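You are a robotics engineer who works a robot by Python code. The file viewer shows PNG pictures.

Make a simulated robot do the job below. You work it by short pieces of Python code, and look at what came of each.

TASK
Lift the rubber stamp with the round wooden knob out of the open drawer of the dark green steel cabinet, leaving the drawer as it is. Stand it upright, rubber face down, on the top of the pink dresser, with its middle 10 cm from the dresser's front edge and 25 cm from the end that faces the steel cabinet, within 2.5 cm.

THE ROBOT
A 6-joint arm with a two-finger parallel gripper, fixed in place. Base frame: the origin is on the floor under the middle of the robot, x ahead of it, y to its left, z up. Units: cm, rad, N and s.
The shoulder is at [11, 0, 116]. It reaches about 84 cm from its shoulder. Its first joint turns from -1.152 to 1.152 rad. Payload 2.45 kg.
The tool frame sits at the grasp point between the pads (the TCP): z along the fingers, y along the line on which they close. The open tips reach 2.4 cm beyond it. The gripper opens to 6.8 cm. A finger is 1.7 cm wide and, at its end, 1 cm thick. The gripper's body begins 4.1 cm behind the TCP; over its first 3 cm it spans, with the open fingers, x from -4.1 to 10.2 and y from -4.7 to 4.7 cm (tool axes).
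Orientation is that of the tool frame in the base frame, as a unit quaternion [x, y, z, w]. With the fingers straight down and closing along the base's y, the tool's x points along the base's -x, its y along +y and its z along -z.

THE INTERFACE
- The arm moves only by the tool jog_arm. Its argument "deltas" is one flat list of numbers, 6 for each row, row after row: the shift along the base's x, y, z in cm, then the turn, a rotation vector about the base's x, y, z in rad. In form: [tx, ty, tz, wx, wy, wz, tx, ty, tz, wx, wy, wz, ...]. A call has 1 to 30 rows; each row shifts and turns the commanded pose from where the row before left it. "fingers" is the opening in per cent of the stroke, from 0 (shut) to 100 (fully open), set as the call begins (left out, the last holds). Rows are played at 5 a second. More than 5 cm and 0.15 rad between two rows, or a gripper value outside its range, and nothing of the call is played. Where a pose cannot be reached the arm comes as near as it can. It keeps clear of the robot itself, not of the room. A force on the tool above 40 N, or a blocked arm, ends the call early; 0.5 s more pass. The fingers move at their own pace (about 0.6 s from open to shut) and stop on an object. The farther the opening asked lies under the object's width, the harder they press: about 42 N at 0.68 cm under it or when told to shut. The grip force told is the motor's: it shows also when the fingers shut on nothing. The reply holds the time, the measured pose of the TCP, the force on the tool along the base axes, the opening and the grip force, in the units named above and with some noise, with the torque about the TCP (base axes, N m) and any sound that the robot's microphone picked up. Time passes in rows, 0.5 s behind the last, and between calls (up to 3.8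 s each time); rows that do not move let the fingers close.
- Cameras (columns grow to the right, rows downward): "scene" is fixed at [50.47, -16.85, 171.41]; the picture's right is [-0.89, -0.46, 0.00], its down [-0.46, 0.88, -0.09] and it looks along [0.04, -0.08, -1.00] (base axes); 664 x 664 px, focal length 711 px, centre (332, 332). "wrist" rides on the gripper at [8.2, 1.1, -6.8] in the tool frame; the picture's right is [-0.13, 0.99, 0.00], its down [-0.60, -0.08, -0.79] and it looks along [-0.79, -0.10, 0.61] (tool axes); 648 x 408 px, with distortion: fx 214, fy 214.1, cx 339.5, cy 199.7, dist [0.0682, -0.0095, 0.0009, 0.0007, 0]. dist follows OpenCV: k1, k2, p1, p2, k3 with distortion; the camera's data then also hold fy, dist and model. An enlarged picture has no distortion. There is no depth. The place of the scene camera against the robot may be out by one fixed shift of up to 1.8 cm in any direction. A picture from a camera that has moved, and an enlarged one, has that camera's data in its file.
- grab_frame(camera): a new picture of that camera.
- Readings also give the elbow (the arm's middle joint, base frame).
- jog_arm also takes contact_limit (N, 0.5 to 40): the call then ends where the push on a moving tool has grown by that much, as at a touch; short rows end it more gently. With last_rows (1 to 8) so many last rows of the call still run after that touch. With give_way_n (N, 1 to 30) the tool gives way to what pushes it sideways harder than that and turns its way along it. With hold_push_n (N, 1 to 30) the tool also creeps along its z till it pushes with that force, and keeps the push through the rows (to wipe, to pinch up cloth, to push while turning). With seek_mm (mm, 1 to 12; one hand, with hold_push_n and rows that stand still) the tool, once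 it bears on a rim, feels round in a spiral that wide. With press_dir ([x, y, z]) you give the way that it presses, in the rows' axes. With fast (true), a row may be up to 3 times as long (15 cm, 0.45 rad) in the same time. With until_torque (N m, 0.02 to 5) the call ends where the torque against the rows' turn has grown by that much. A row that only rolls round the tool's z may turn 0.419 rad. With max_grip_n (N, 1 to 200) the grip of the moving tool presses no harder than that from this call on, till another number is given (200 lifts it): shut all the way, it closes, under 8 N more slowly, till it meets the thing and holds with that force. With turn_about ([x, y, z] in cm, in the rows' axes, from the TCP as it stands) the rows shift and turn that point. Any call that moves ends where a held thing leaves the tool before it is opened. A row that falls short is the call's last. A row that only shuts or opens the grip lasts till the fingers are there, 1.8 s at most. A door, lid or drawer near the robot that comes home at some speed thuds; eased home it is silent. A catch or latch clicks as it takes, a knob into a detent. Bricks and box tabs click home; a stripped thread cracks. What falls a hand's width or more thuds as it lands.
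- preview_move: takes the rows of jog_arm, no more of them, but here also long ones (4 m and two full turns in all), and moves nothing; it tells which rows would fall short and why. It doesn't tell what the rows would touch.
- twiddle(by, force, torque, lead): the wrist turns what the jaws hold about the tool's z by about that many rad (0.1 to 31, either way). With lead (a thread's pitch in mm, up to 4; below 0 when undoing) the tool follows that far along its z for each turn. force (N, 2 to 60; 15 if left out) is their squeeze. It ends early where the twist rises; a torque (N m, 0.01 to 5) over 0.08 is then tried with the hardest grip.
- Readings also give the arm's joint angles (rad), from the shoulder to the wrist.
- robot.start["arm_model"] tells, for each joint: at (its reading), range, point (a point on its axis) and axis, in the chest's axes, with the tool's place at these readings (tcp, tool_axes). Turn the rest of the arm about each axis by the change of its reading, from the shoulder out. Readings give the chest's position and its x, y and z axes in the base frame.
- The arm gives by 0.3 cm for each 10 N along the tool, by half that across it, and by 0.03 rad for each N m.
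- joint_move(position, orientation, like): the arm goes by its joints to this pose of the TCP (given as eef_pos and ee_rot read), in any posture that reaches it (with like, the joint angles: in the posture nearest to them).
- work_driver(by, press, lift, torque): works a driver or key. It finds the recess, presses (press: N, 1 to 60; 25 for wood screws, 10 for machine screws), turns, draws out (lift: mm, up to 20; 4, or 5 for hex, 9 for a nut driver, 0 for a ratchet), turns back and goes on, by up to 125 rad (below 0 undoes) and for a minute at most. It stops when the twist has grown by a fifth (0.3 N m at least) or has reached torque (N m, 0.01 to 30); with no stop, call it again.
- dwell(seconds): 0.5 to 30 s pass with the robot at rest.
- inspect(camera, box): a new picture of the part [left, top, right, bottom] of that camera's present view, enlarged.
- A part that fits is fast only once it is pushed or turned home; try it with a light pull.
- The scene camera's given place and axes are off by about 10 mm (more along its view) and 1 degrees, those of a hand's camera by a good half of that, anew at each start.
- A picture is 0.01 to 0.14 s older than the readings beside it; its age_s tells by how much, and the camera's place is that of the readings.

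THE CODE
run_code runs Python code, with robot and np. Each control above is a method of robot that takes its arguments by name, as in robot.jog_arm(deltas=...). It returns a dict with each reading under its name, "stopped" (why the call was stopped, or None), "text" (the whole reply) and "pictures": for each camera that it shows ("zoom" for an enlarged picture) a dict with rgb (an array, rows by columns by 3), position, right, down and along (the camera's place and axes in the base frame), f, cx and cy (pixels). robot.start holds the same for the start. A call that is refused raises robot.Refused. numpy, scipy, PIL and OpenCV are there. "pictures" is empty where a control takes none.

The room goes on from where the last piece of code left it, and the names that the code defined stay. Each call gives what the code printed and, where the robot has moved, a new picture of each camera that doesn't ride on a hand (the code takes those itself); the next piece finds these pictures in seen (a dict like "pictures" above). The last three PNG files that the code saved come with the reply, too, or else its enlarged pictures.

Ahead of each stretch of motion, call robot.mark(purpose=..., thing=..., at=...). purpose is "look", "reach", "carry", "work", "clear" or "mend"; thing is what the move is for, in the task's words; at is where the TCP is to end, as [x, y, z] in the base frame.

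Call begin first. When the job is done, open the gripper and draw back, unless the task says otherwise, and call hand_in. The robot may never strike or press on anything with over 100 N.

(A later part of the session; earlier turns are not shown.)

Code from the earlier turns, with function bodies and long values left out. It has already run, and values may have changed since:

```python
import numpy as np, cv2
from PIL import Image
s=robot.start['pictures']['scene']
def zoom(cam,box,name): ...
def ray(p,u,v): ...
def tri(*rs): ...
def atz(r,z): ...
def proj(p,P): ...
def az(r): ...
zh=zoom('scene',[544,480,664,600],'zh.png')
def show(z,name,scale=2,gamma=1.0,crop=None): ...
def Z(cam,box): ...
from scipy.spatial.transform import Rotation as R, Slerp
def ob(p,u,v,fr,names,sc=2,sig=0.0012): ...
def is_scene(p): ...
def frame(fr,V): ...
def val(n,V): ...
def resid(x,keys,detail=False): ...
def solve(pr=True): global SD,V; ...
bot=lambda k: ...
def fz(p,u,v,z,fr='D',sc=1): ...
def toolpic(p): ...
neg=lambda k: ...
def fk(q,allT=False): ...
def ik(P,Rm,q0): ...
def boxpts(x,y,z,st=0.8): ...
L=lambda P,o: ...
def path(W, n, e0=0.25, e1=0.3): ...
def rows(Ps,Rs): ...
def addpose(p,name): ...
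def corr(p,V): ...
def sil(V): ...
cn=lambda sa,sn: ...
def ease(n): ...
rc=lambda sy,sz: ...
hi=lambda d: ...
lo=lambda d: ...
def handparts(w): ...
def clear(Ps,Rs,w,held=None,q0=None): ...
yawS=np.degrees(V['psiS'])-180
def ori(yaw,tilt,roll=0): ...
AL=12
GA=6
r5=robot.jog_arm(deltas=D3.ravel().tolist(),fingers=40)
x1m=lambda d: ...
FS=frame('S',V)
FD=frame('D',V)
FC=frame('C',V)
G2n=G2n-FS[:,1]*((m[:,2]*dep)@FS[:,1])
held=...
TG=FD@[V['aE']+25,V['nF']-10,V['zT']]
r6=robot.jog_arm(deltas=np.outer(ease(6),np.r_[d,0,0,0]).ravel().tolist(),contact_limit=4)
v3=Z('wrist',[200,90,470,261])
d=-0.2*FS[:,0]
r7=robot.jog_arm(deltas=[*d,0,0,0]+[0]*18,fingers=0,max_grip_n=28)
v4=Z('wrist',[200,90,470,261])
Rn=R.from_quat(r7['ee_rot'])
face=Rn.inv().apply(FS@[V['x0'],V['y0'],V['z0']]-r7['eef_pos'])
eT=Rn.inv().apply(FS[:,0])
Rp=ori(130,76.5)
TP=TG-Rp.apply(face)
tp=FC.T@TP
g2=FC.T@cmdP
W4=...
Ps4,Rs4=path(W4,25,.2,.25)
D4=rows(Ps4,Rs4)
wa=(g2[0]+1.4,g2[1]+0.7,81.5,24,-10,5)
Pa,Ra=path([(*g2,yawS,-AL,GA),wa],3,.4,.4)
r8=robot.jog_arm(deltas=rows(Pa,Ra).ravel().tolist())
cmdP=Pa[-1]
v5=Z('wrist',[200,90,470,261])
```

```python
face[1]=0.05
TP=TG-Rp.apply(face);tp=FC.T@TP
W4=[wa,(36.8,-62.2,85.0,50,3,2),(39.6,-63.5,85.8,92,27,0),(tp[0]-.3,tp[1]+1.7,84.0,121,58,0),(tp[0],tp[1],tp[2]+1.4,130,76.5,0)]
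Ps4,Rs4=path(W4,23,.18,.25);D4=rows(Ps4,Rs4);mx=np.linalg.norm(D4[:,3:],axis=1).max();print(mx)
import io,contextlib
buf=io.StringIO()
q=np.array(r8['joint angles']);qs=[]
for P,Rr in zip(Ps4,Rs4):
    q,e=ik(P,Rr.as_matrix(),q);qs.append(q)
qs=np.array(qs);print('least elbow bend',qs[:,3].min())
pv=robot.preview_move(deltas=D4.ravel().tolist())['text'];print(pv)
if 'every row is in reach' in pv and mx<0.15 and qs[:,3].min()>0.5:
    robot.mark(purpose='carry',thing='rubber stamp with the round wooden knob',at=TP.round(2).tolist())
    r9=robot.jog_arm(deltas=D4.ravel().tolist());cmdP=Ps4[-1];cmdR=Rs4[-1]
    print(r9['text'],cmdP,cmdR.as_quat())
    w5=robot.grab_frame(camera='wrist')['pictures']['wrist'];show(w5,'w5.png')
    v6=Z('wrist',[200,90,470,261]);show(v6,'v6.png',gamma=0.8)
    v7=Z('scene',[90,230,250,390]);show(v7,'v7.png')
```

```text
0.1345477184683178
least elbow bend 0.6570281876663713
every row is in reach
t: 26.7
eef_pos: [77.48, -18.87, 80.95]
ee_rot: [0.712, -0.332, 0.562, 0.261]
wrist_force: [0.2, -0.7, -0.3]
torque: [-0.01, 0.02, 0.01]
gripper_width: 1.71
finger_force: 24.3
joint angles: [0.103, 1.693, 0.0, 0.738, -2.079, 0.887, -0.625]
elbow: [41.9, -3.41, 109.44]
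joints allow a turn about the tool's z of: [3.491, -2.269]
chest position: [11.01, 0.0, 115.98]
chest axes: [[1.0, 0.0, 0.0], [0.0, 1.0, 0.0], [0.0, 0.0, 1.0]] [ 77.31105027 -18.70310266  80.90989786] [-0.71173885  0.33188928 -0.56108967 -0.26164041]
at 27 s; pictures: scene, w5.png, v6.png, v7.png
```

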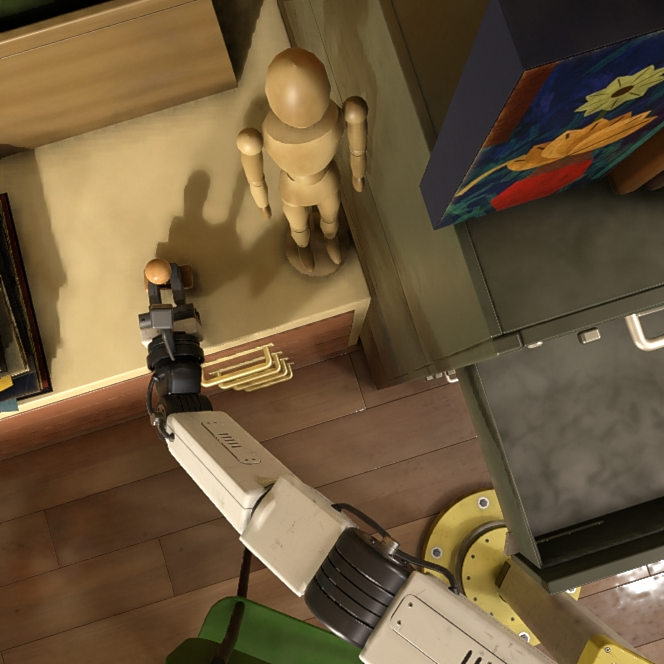

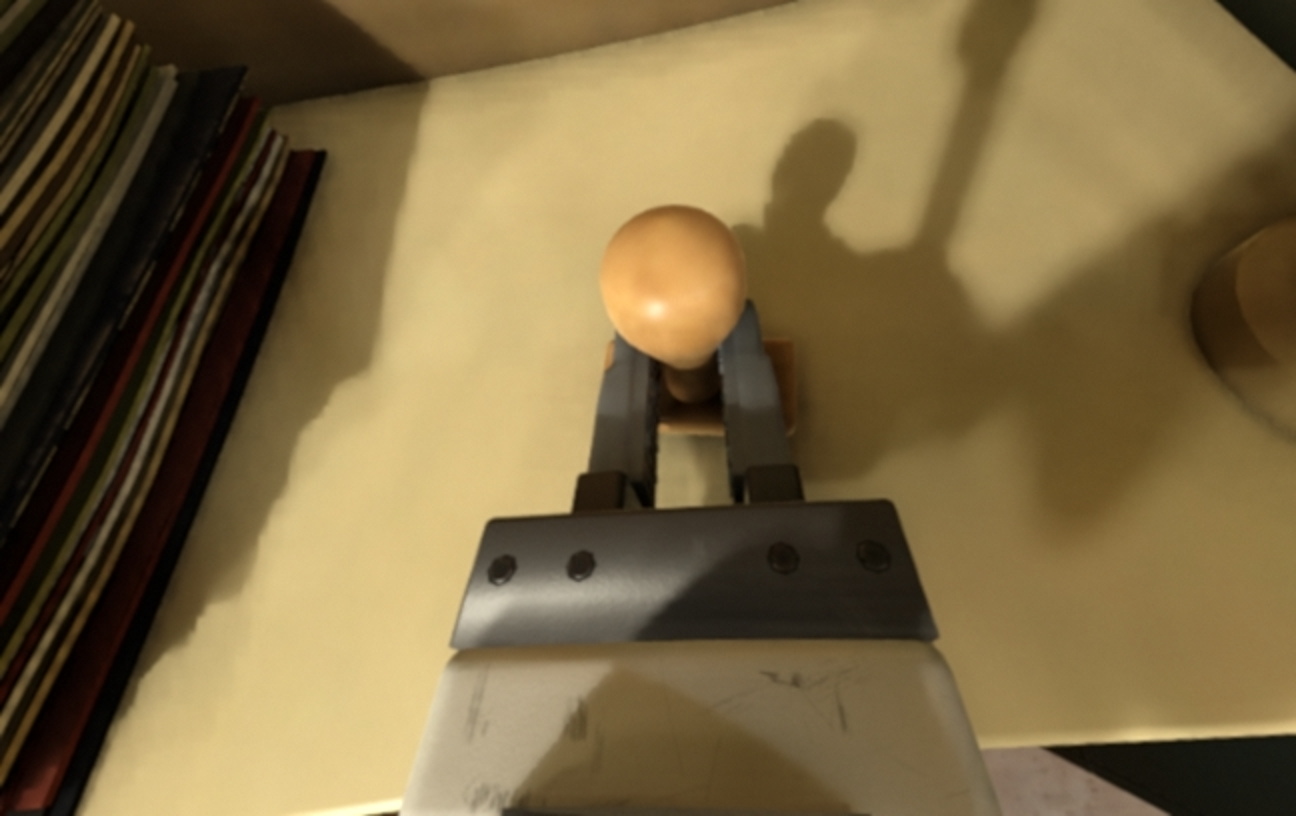

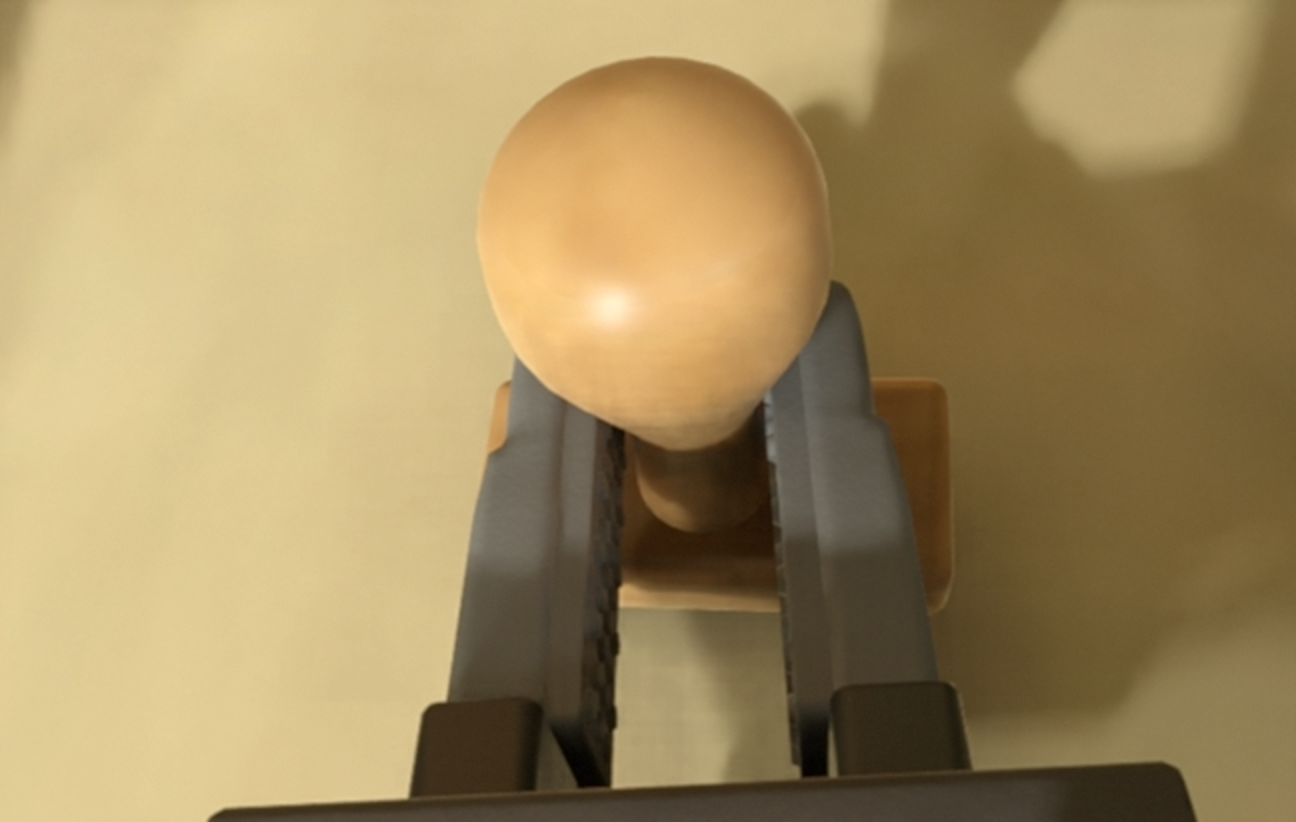

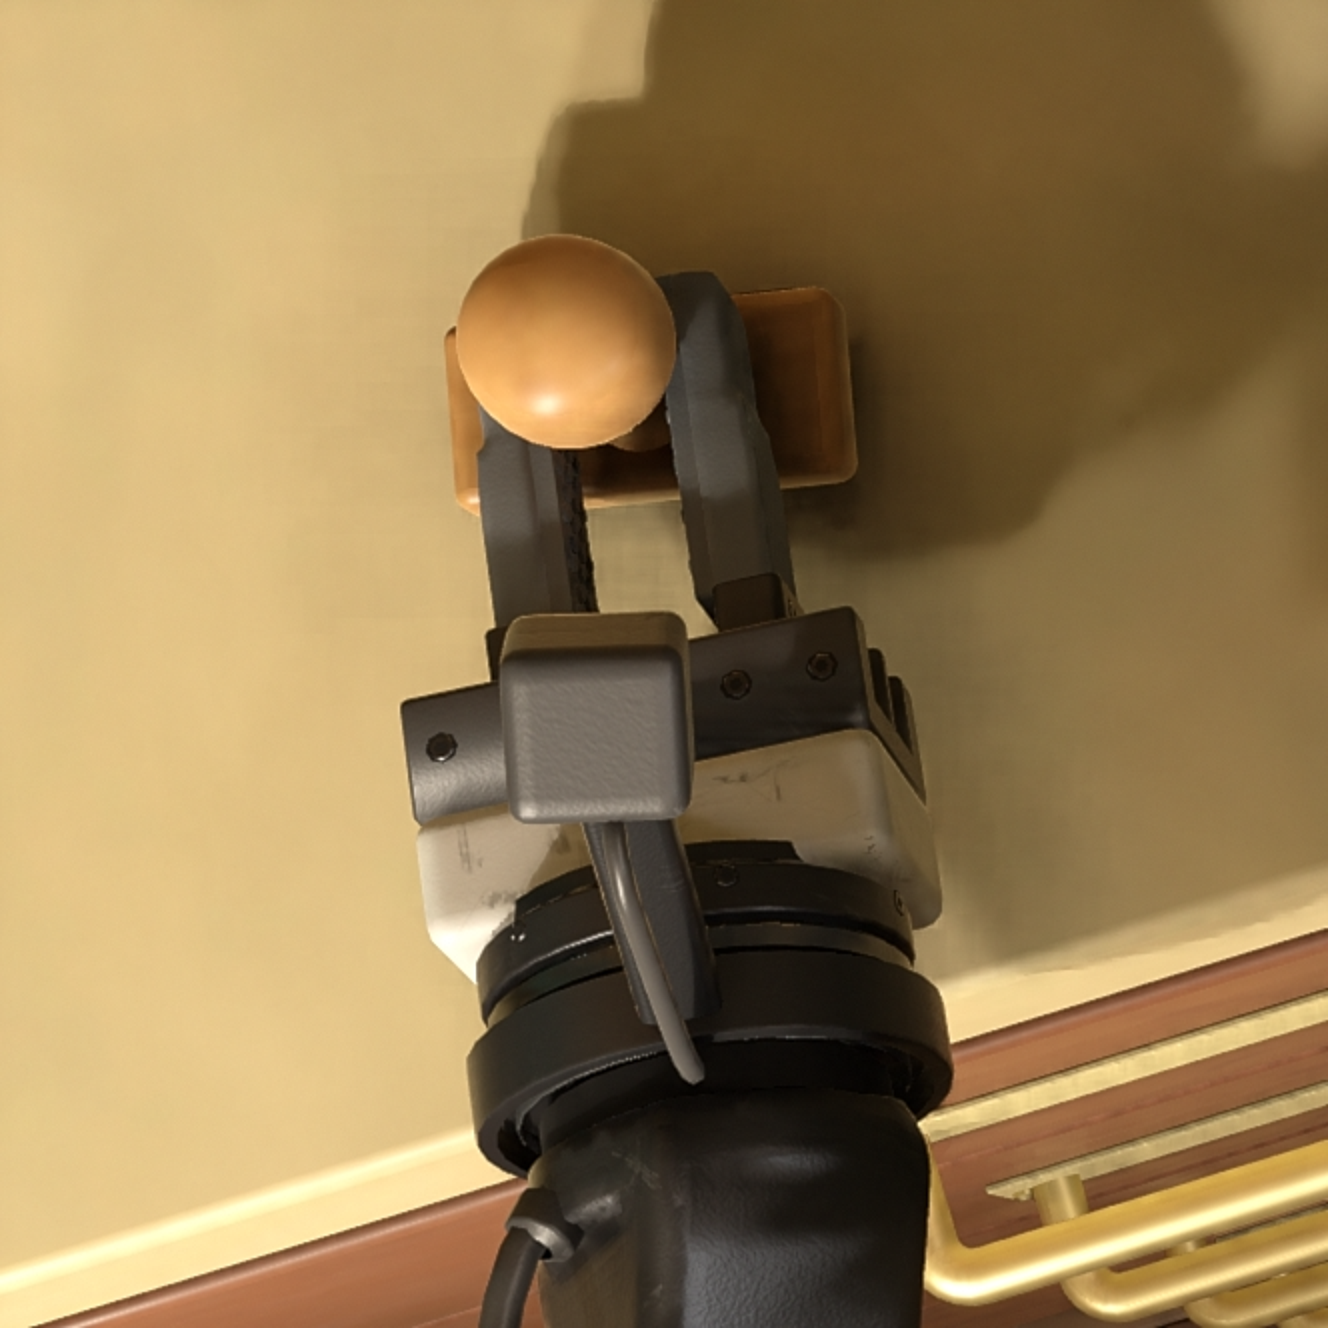

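```python
Rn=R.from_quat(r9['ee_rot']);fc=np.array(r9['eef_pos'])+Rn.apply(face)
f1=FD.T@fc;print('by arm: from end',f1[0]-V['aE'],'from front',V['nF']-f1[1],'height',f1[2]-V['zT'])
f2=fz(v7,566,341,fc[2]+6.15,'D',2);print('by scene knob',f2[0]-V['aE'],V['nF']-f2[1])
print('front edge by wrist',fz(w5,1000,748,V['zT'],'D',2),'end',fz(w5,1255,35,V['zT'],'D',2),V['nF'],V['aE'])
if np.linalg.norm((fc-TG)[:2])<0.8:
    robot.mark(purpose='carry',thing='rubber stamp with the round wooden knob',at=TP.round(2).tolist())
    dz=[.35,.4,.3,.2,.15,.12,.1,.1]
    D=np.array([[0,0,-z,0,0,0] for z in dz],float);D[:2,:2]=(TG-fc)[:2]/2
    r10=robot.jog_arm(deltas=D.ravel().tolist(),contact_limit=2.5)
    print(r10['text'])
    print('face height',(np.array(r10['eef_pos'])+R.from_quat(r10['ee_rot']).apply(face))[2]-V['zT'])
    v8=Z('wrist',[200,90,470,261]);show(v8,'v8.png',gamma=0.8)
    v9=Z('scene',[115,230,226,341]);show(v9,'v9.png',gamma=0.8)
```

```text
by arm: from end 25.00836827276605 from front 10.239791429481883 height 1.4407118008249569
by scene knob 24.909711879124636 10.176050690207404
front edge by wrist [ 35.19 -59.14  76.22] end [ 16.37 -82.39  76.22] -59.09394930979259 16.440288120875366
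t: 28.4
eef_pos: [77.35, -18.75, 79.99]
ee_rot: [0.712, -0.333, 0.561, 0.261]
wrist_force: [0.5, 0.3, 0.7]
torque: [0.02, -0.01, -0.01]
gripper_width: 1.7
finger_force: 24.5
joint angles: [0.099, 1.731, 0.0, 0.693, -2.07, 0.883, -0.635]
elbow: [41.78, -2.9, 108.12]
joints allow a turn about the tool's z of: [3.665, -2.269]
chest position: [11.01, 0.0, 115.98]
chest axes: [[1.0, 0.0, 0.0], [0.0, 1.0, 0.0], [0.0, 0.0, 1.0]]
stopped in row 6: the force on the tool changed by as much as was asked; the commanded pose now lies on the row's line, as far along as the tool got
face height 0.4781470486925343
at 28 s; pictures: scene, v8.png, v9.png
```

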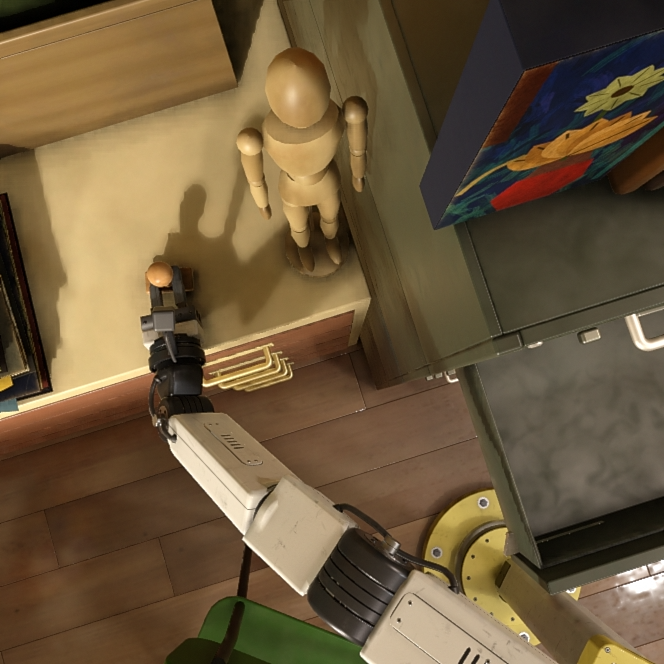

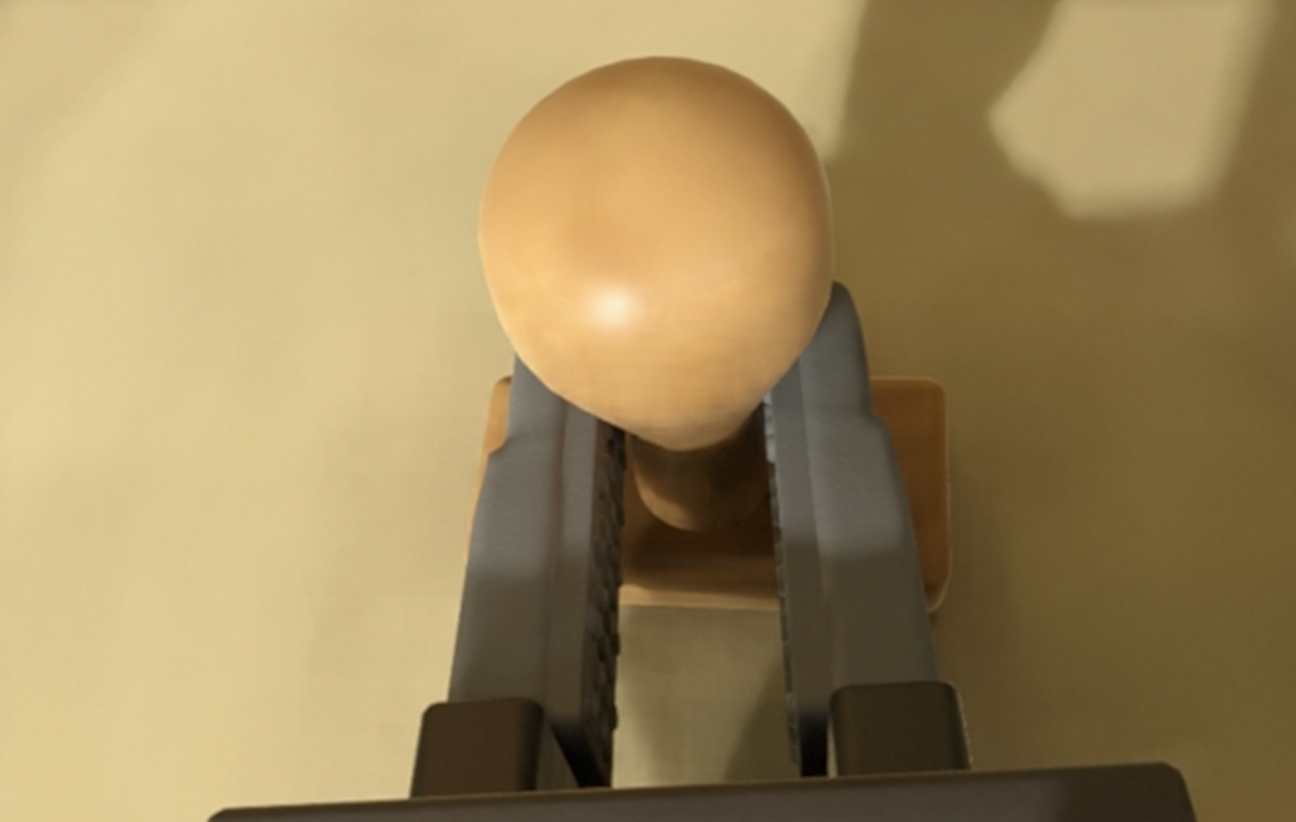

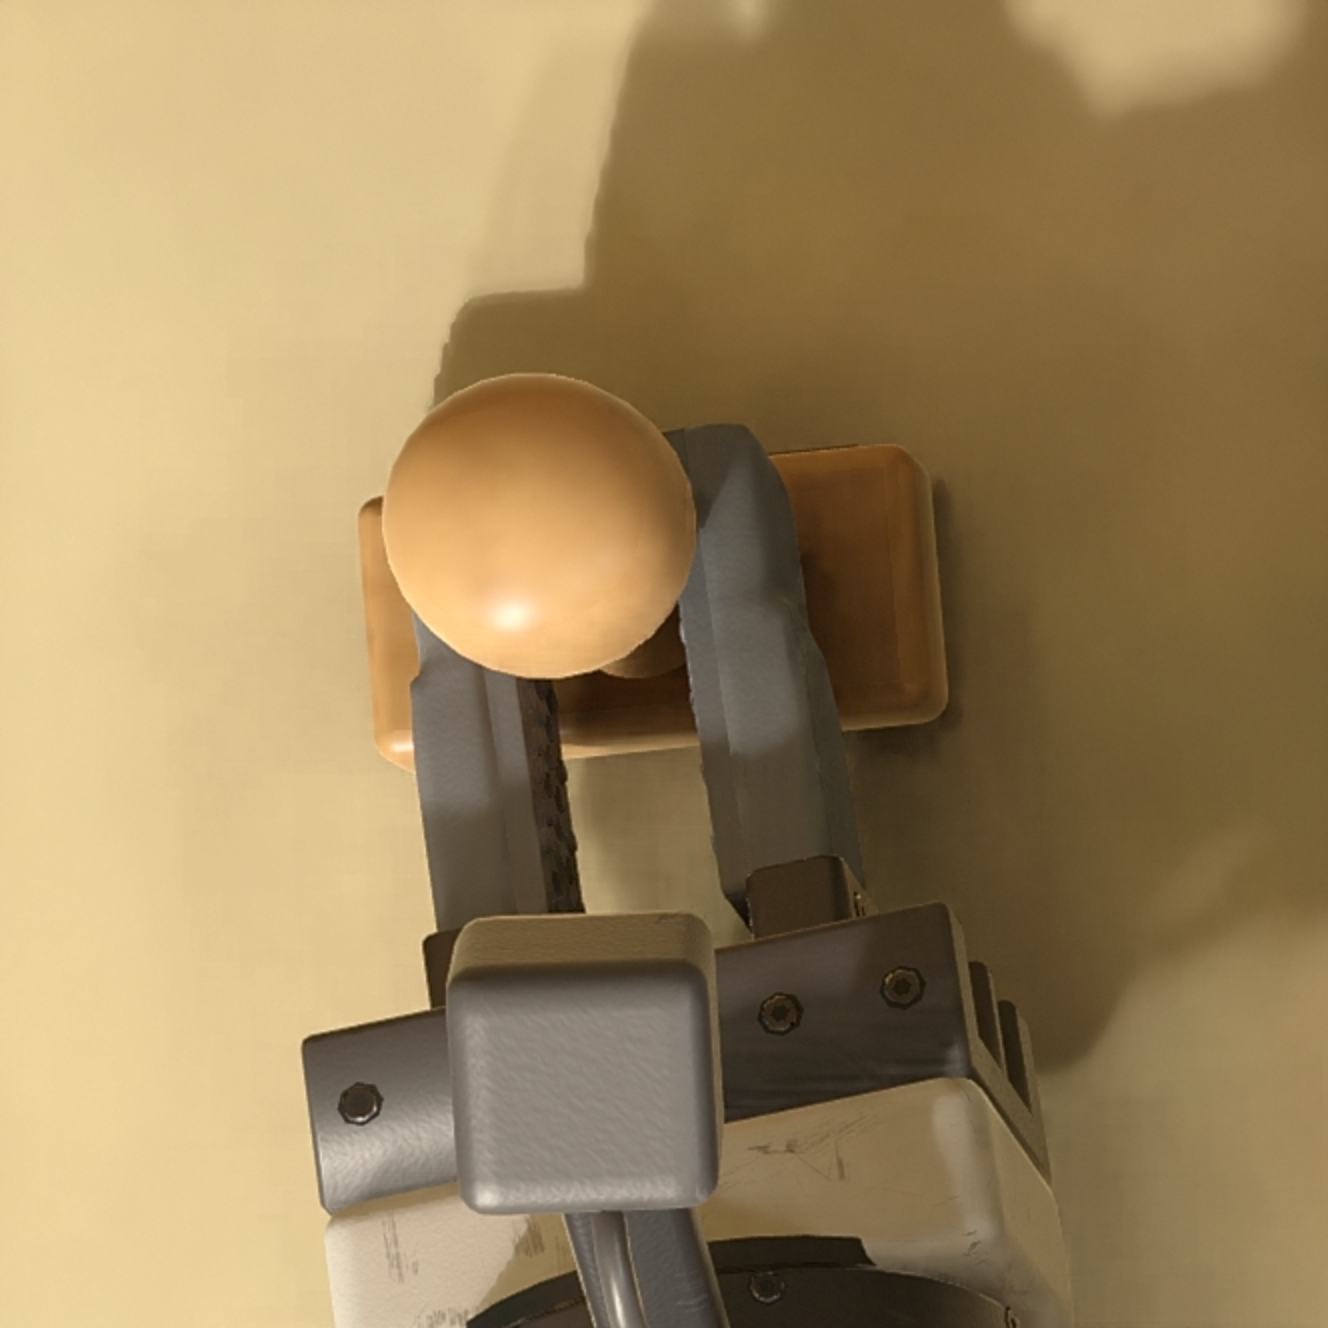

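```python
P0=np.array(r10['eef_pos']);zt=Rp.as_matrix()[:,2]
u=np.r_[0,np.cumsum(ease(8))]
Pr=np.array([P0-8.5*x*zt+np.array([0,0,6.5*x*x]) for x in u])
Dr=np.vstack([np.zeros((2,6)),rows(Pr,[Rp]*len(Pr))])
clear(Pr[[0,4,8]],[Rp]*3,6.8,q0=r10['joint angles'])
pv=robot.preview_move(deltas=Dr.ravel().tolist())['text'];print(pv)
if 'every row is in reach' in pv:
    robot.mark(purpose='clear',thing='rubber stamp with the round wooden knob',at=Pr[-1].round(2).tolist())
    r11=robot.jog_arm(deltas=Dr.ravel().tolist(),fingers=100);print(r11['text'])
    w6=robot.grab_frame(camera='wrist')['pictures']['wrist'];show(w6,'w6.png')
    u1=Z('scene',[115,230,226,341]);show(u1,'u1.png',gamma=0.9)
    sE=robot.grab_frame(camera='scene')['pictures']['scene']
    Image.fromarray(np.hstack([s['rgb'],sE['rgb']])).save('cmp.png')
```

```text
0 [ 41.8 -67.8  80. ] [ 0.1   1.73  0.    0.69 -2.07  0.88 -0.64] 0.0 0.7 body-dresser | 2.4 fing-dresser | 3.0 rail-dresser | 3.7 upper-panel | 5.1 upper-fwall
1 [ 42.1 -63.6  82.6] [ 0.05  1.54  0.    1.03 -2.11  0.99 -0.5 ] 0.0 3.3 body-dresser | 4.7 upper-panel | 5.0 fing-dresser | 5.6 rail-dresser | 7.2 upper-side
2 [ 42.4 -59.5  88.5] [-0.02  1.31  0.    1.35 -2.09  1.05 -0.43] 0.0 7.1 upper-panel | 9.6 fing-books | 9.6 rail-books | 10.1 body-dresser | 10.7 body-books
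every row is in reach
t: 31.2
eef_pos: [71.85, -12.26, 88.43]
ee_rot: [0.711, -0.333, 0.561, 0.261]
wrist_force: [0.2, 0.1, 0.3]
torque: [0.05, 0.02, -0.05]
gripper_width: 6.77
finger_force: 0.1
joint angles: [-0.017, 1.299, 0.0, 1.361, -2.093, 1.056, -0.424]
elbow: [42.35, 0.52, 121.8]
joints allow a turn about the tool's z of: [3.316, -2.443]
chest position: [11.01, 0.0, 115.98]
chest axes: [[1.0, 0.0, 0.0], [0.0, 1.0, 0.0], [0.0, 0.0, 1.0]]
at 31 s; pictures: scene, w6.png, u1.png, cmp.png
```

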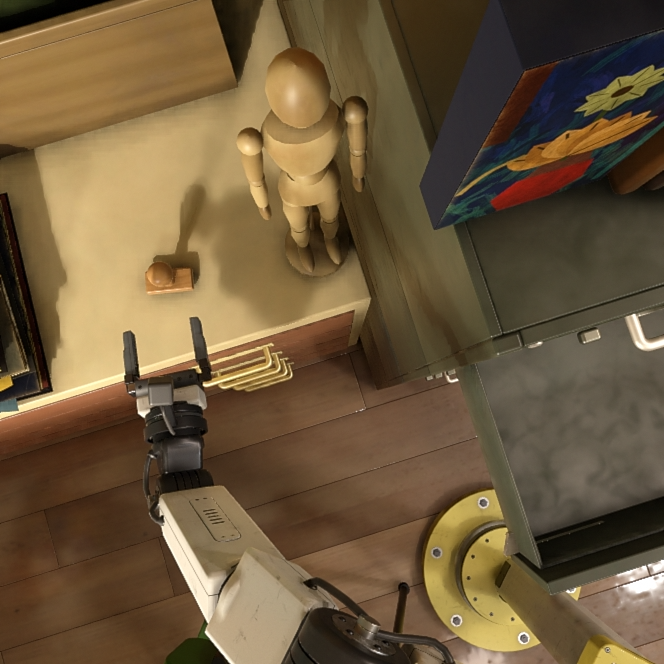

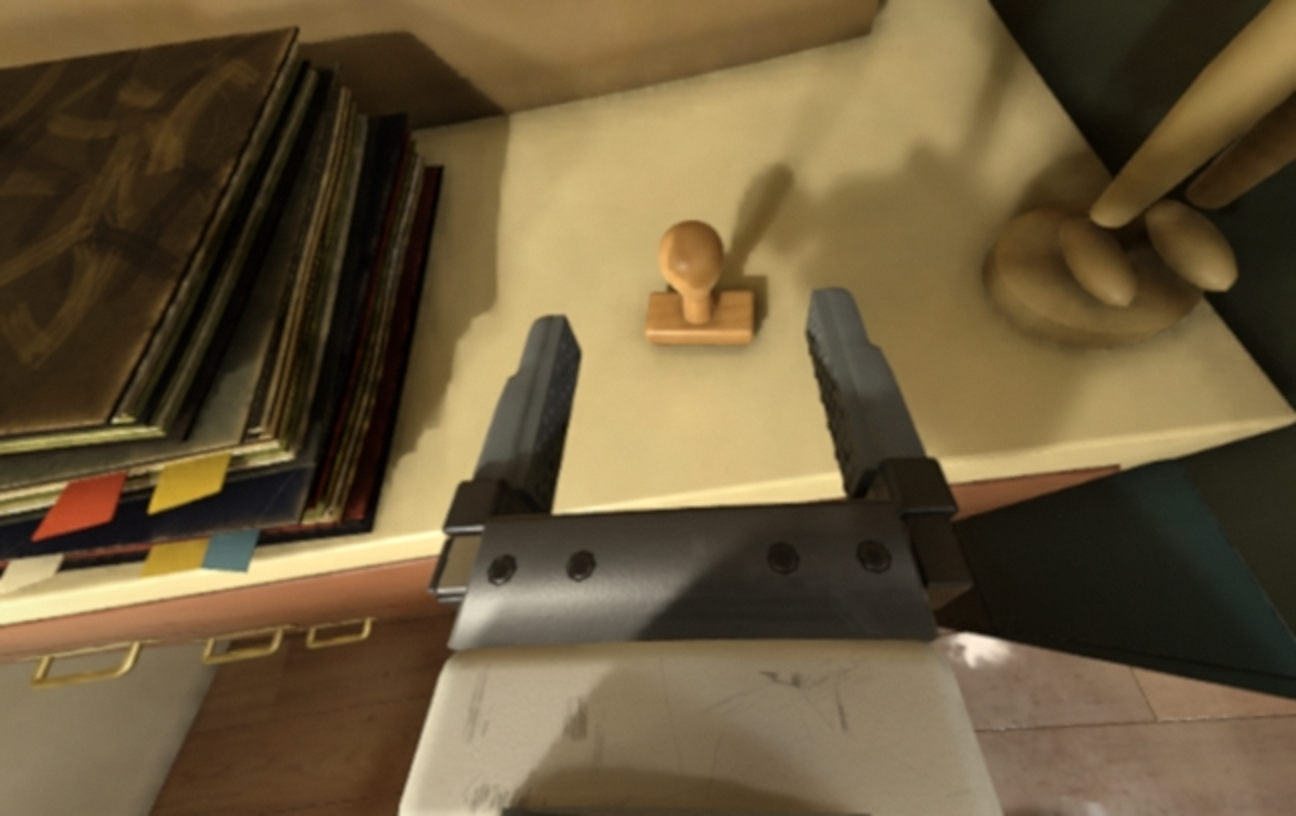

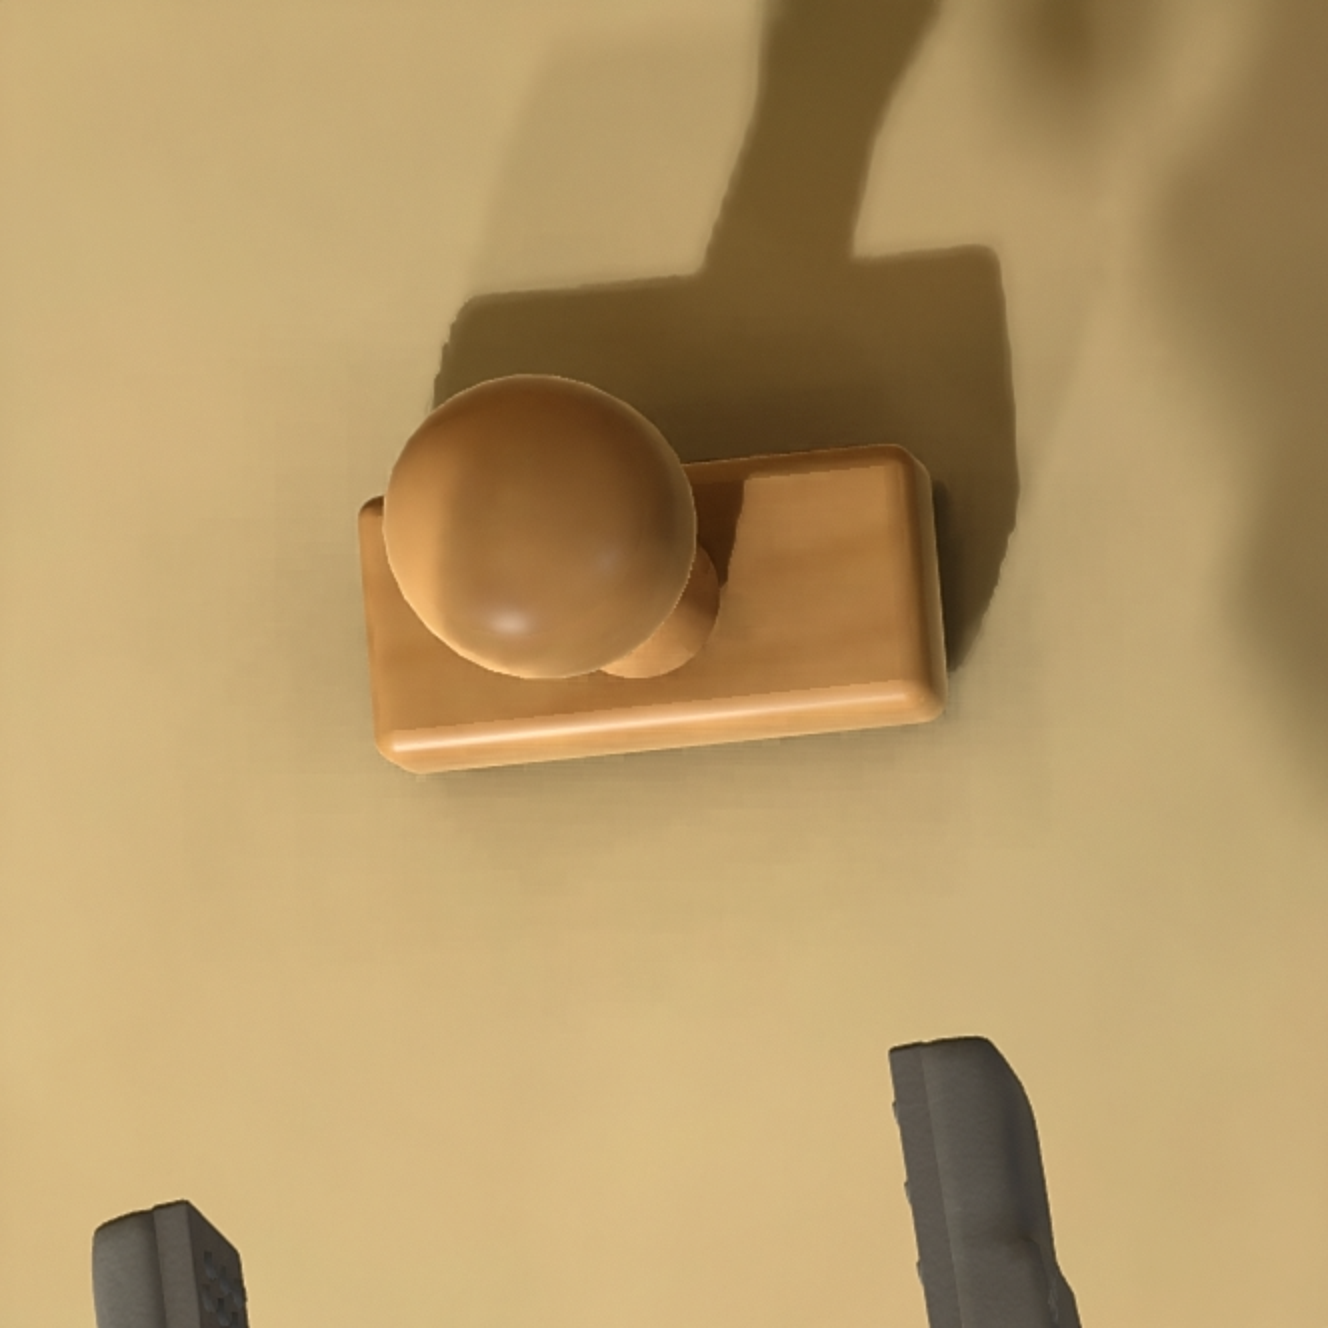

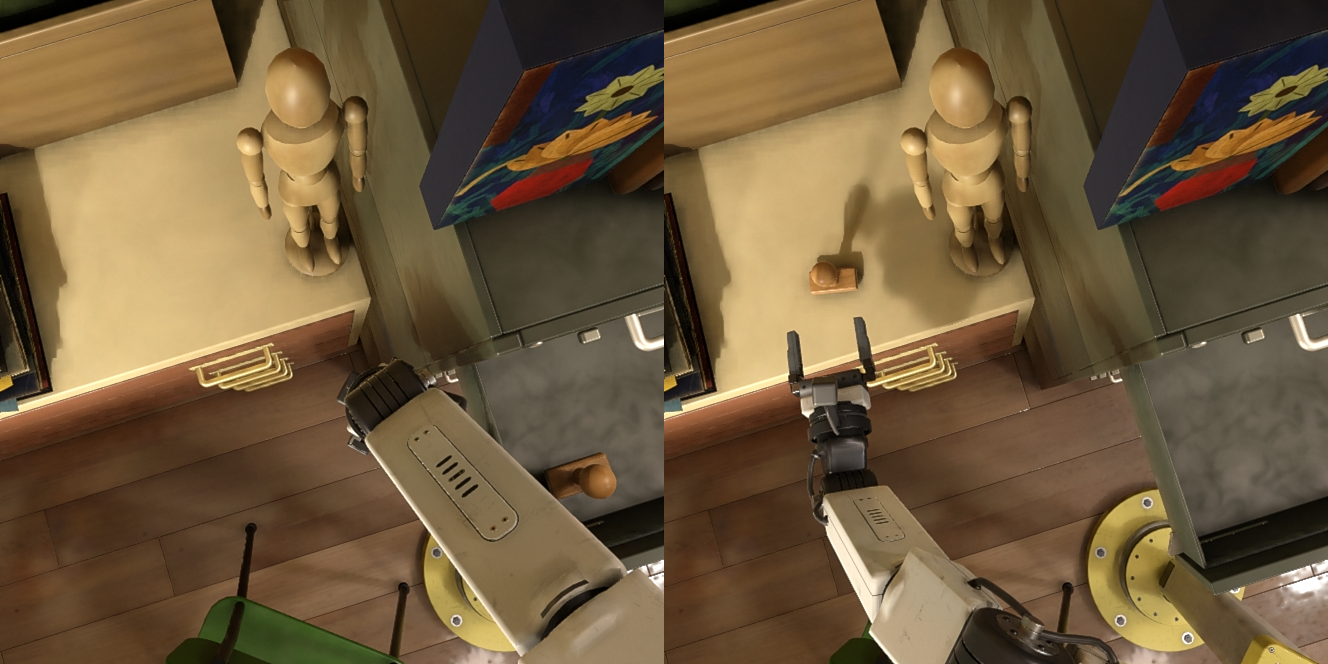

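```python
f=fz(u1,640,597,V['zT']+1.67,'D',2);print('scene: from end %.2f, from front %.2f'%(f[0]-V['aE'],V['nF']-f[1]))
P,e=tri(ray(corr(u1,V),540/2,526/2),ray(corr(w6,V),691.5/2,253/2));f=FD.T@P;print('knob, both cameras: %.2f %.2f height %.2f'%(f[0]-V['aE'],V['nF']-f[1],f[2]-V['zT']),e)
print('TCP to knob',np.linalg.norm(P-r11['eef_pos']))
zh2=Z('scene',[544,480,664,600]);a=np.hstack([zh['rgb'],zh2['rgb']]).astype(float)
Image.fromarray((255*(a/255)**.6).astype(np.uint8)).save('drawer.png')
```

```text
scene: from end 25.05, from front 10.14
knob, both cameras: 24.90 9.99 height 6.60 [0.07, 0.07]
TCP to knob 11.247937588731556
at 31 s; pictures: drawer.png
```

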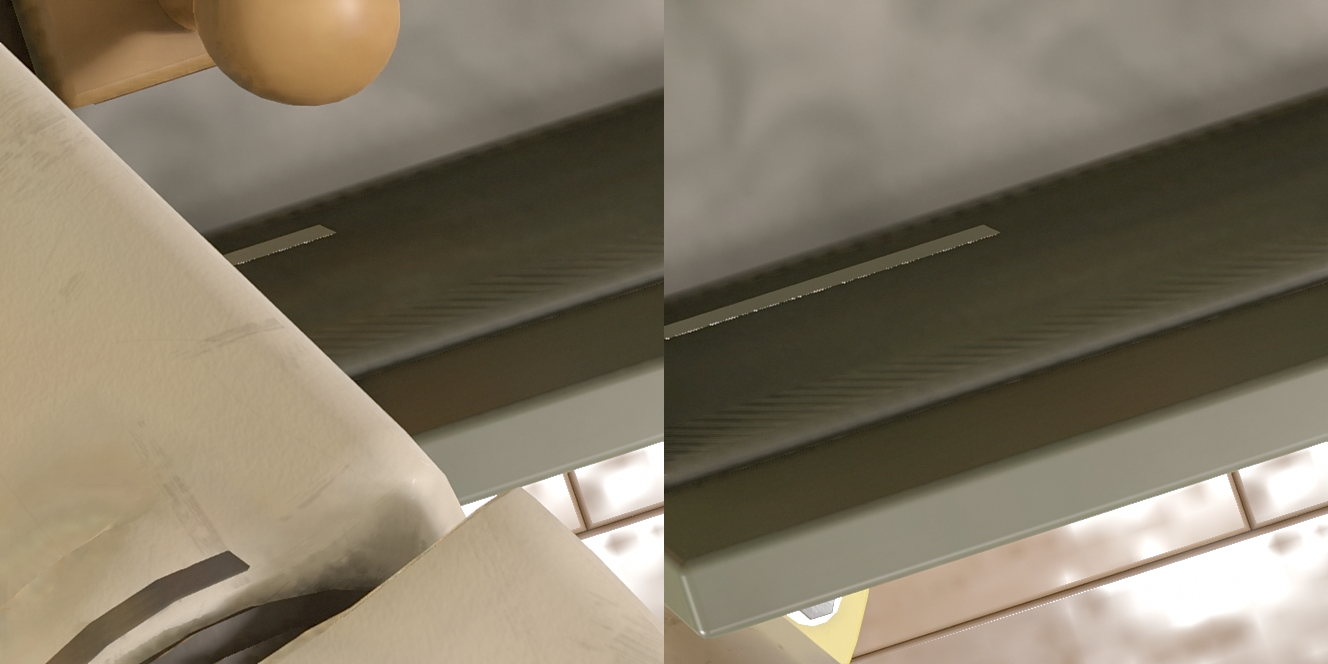

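Request:
hand_in()

```text
Handed in.
```

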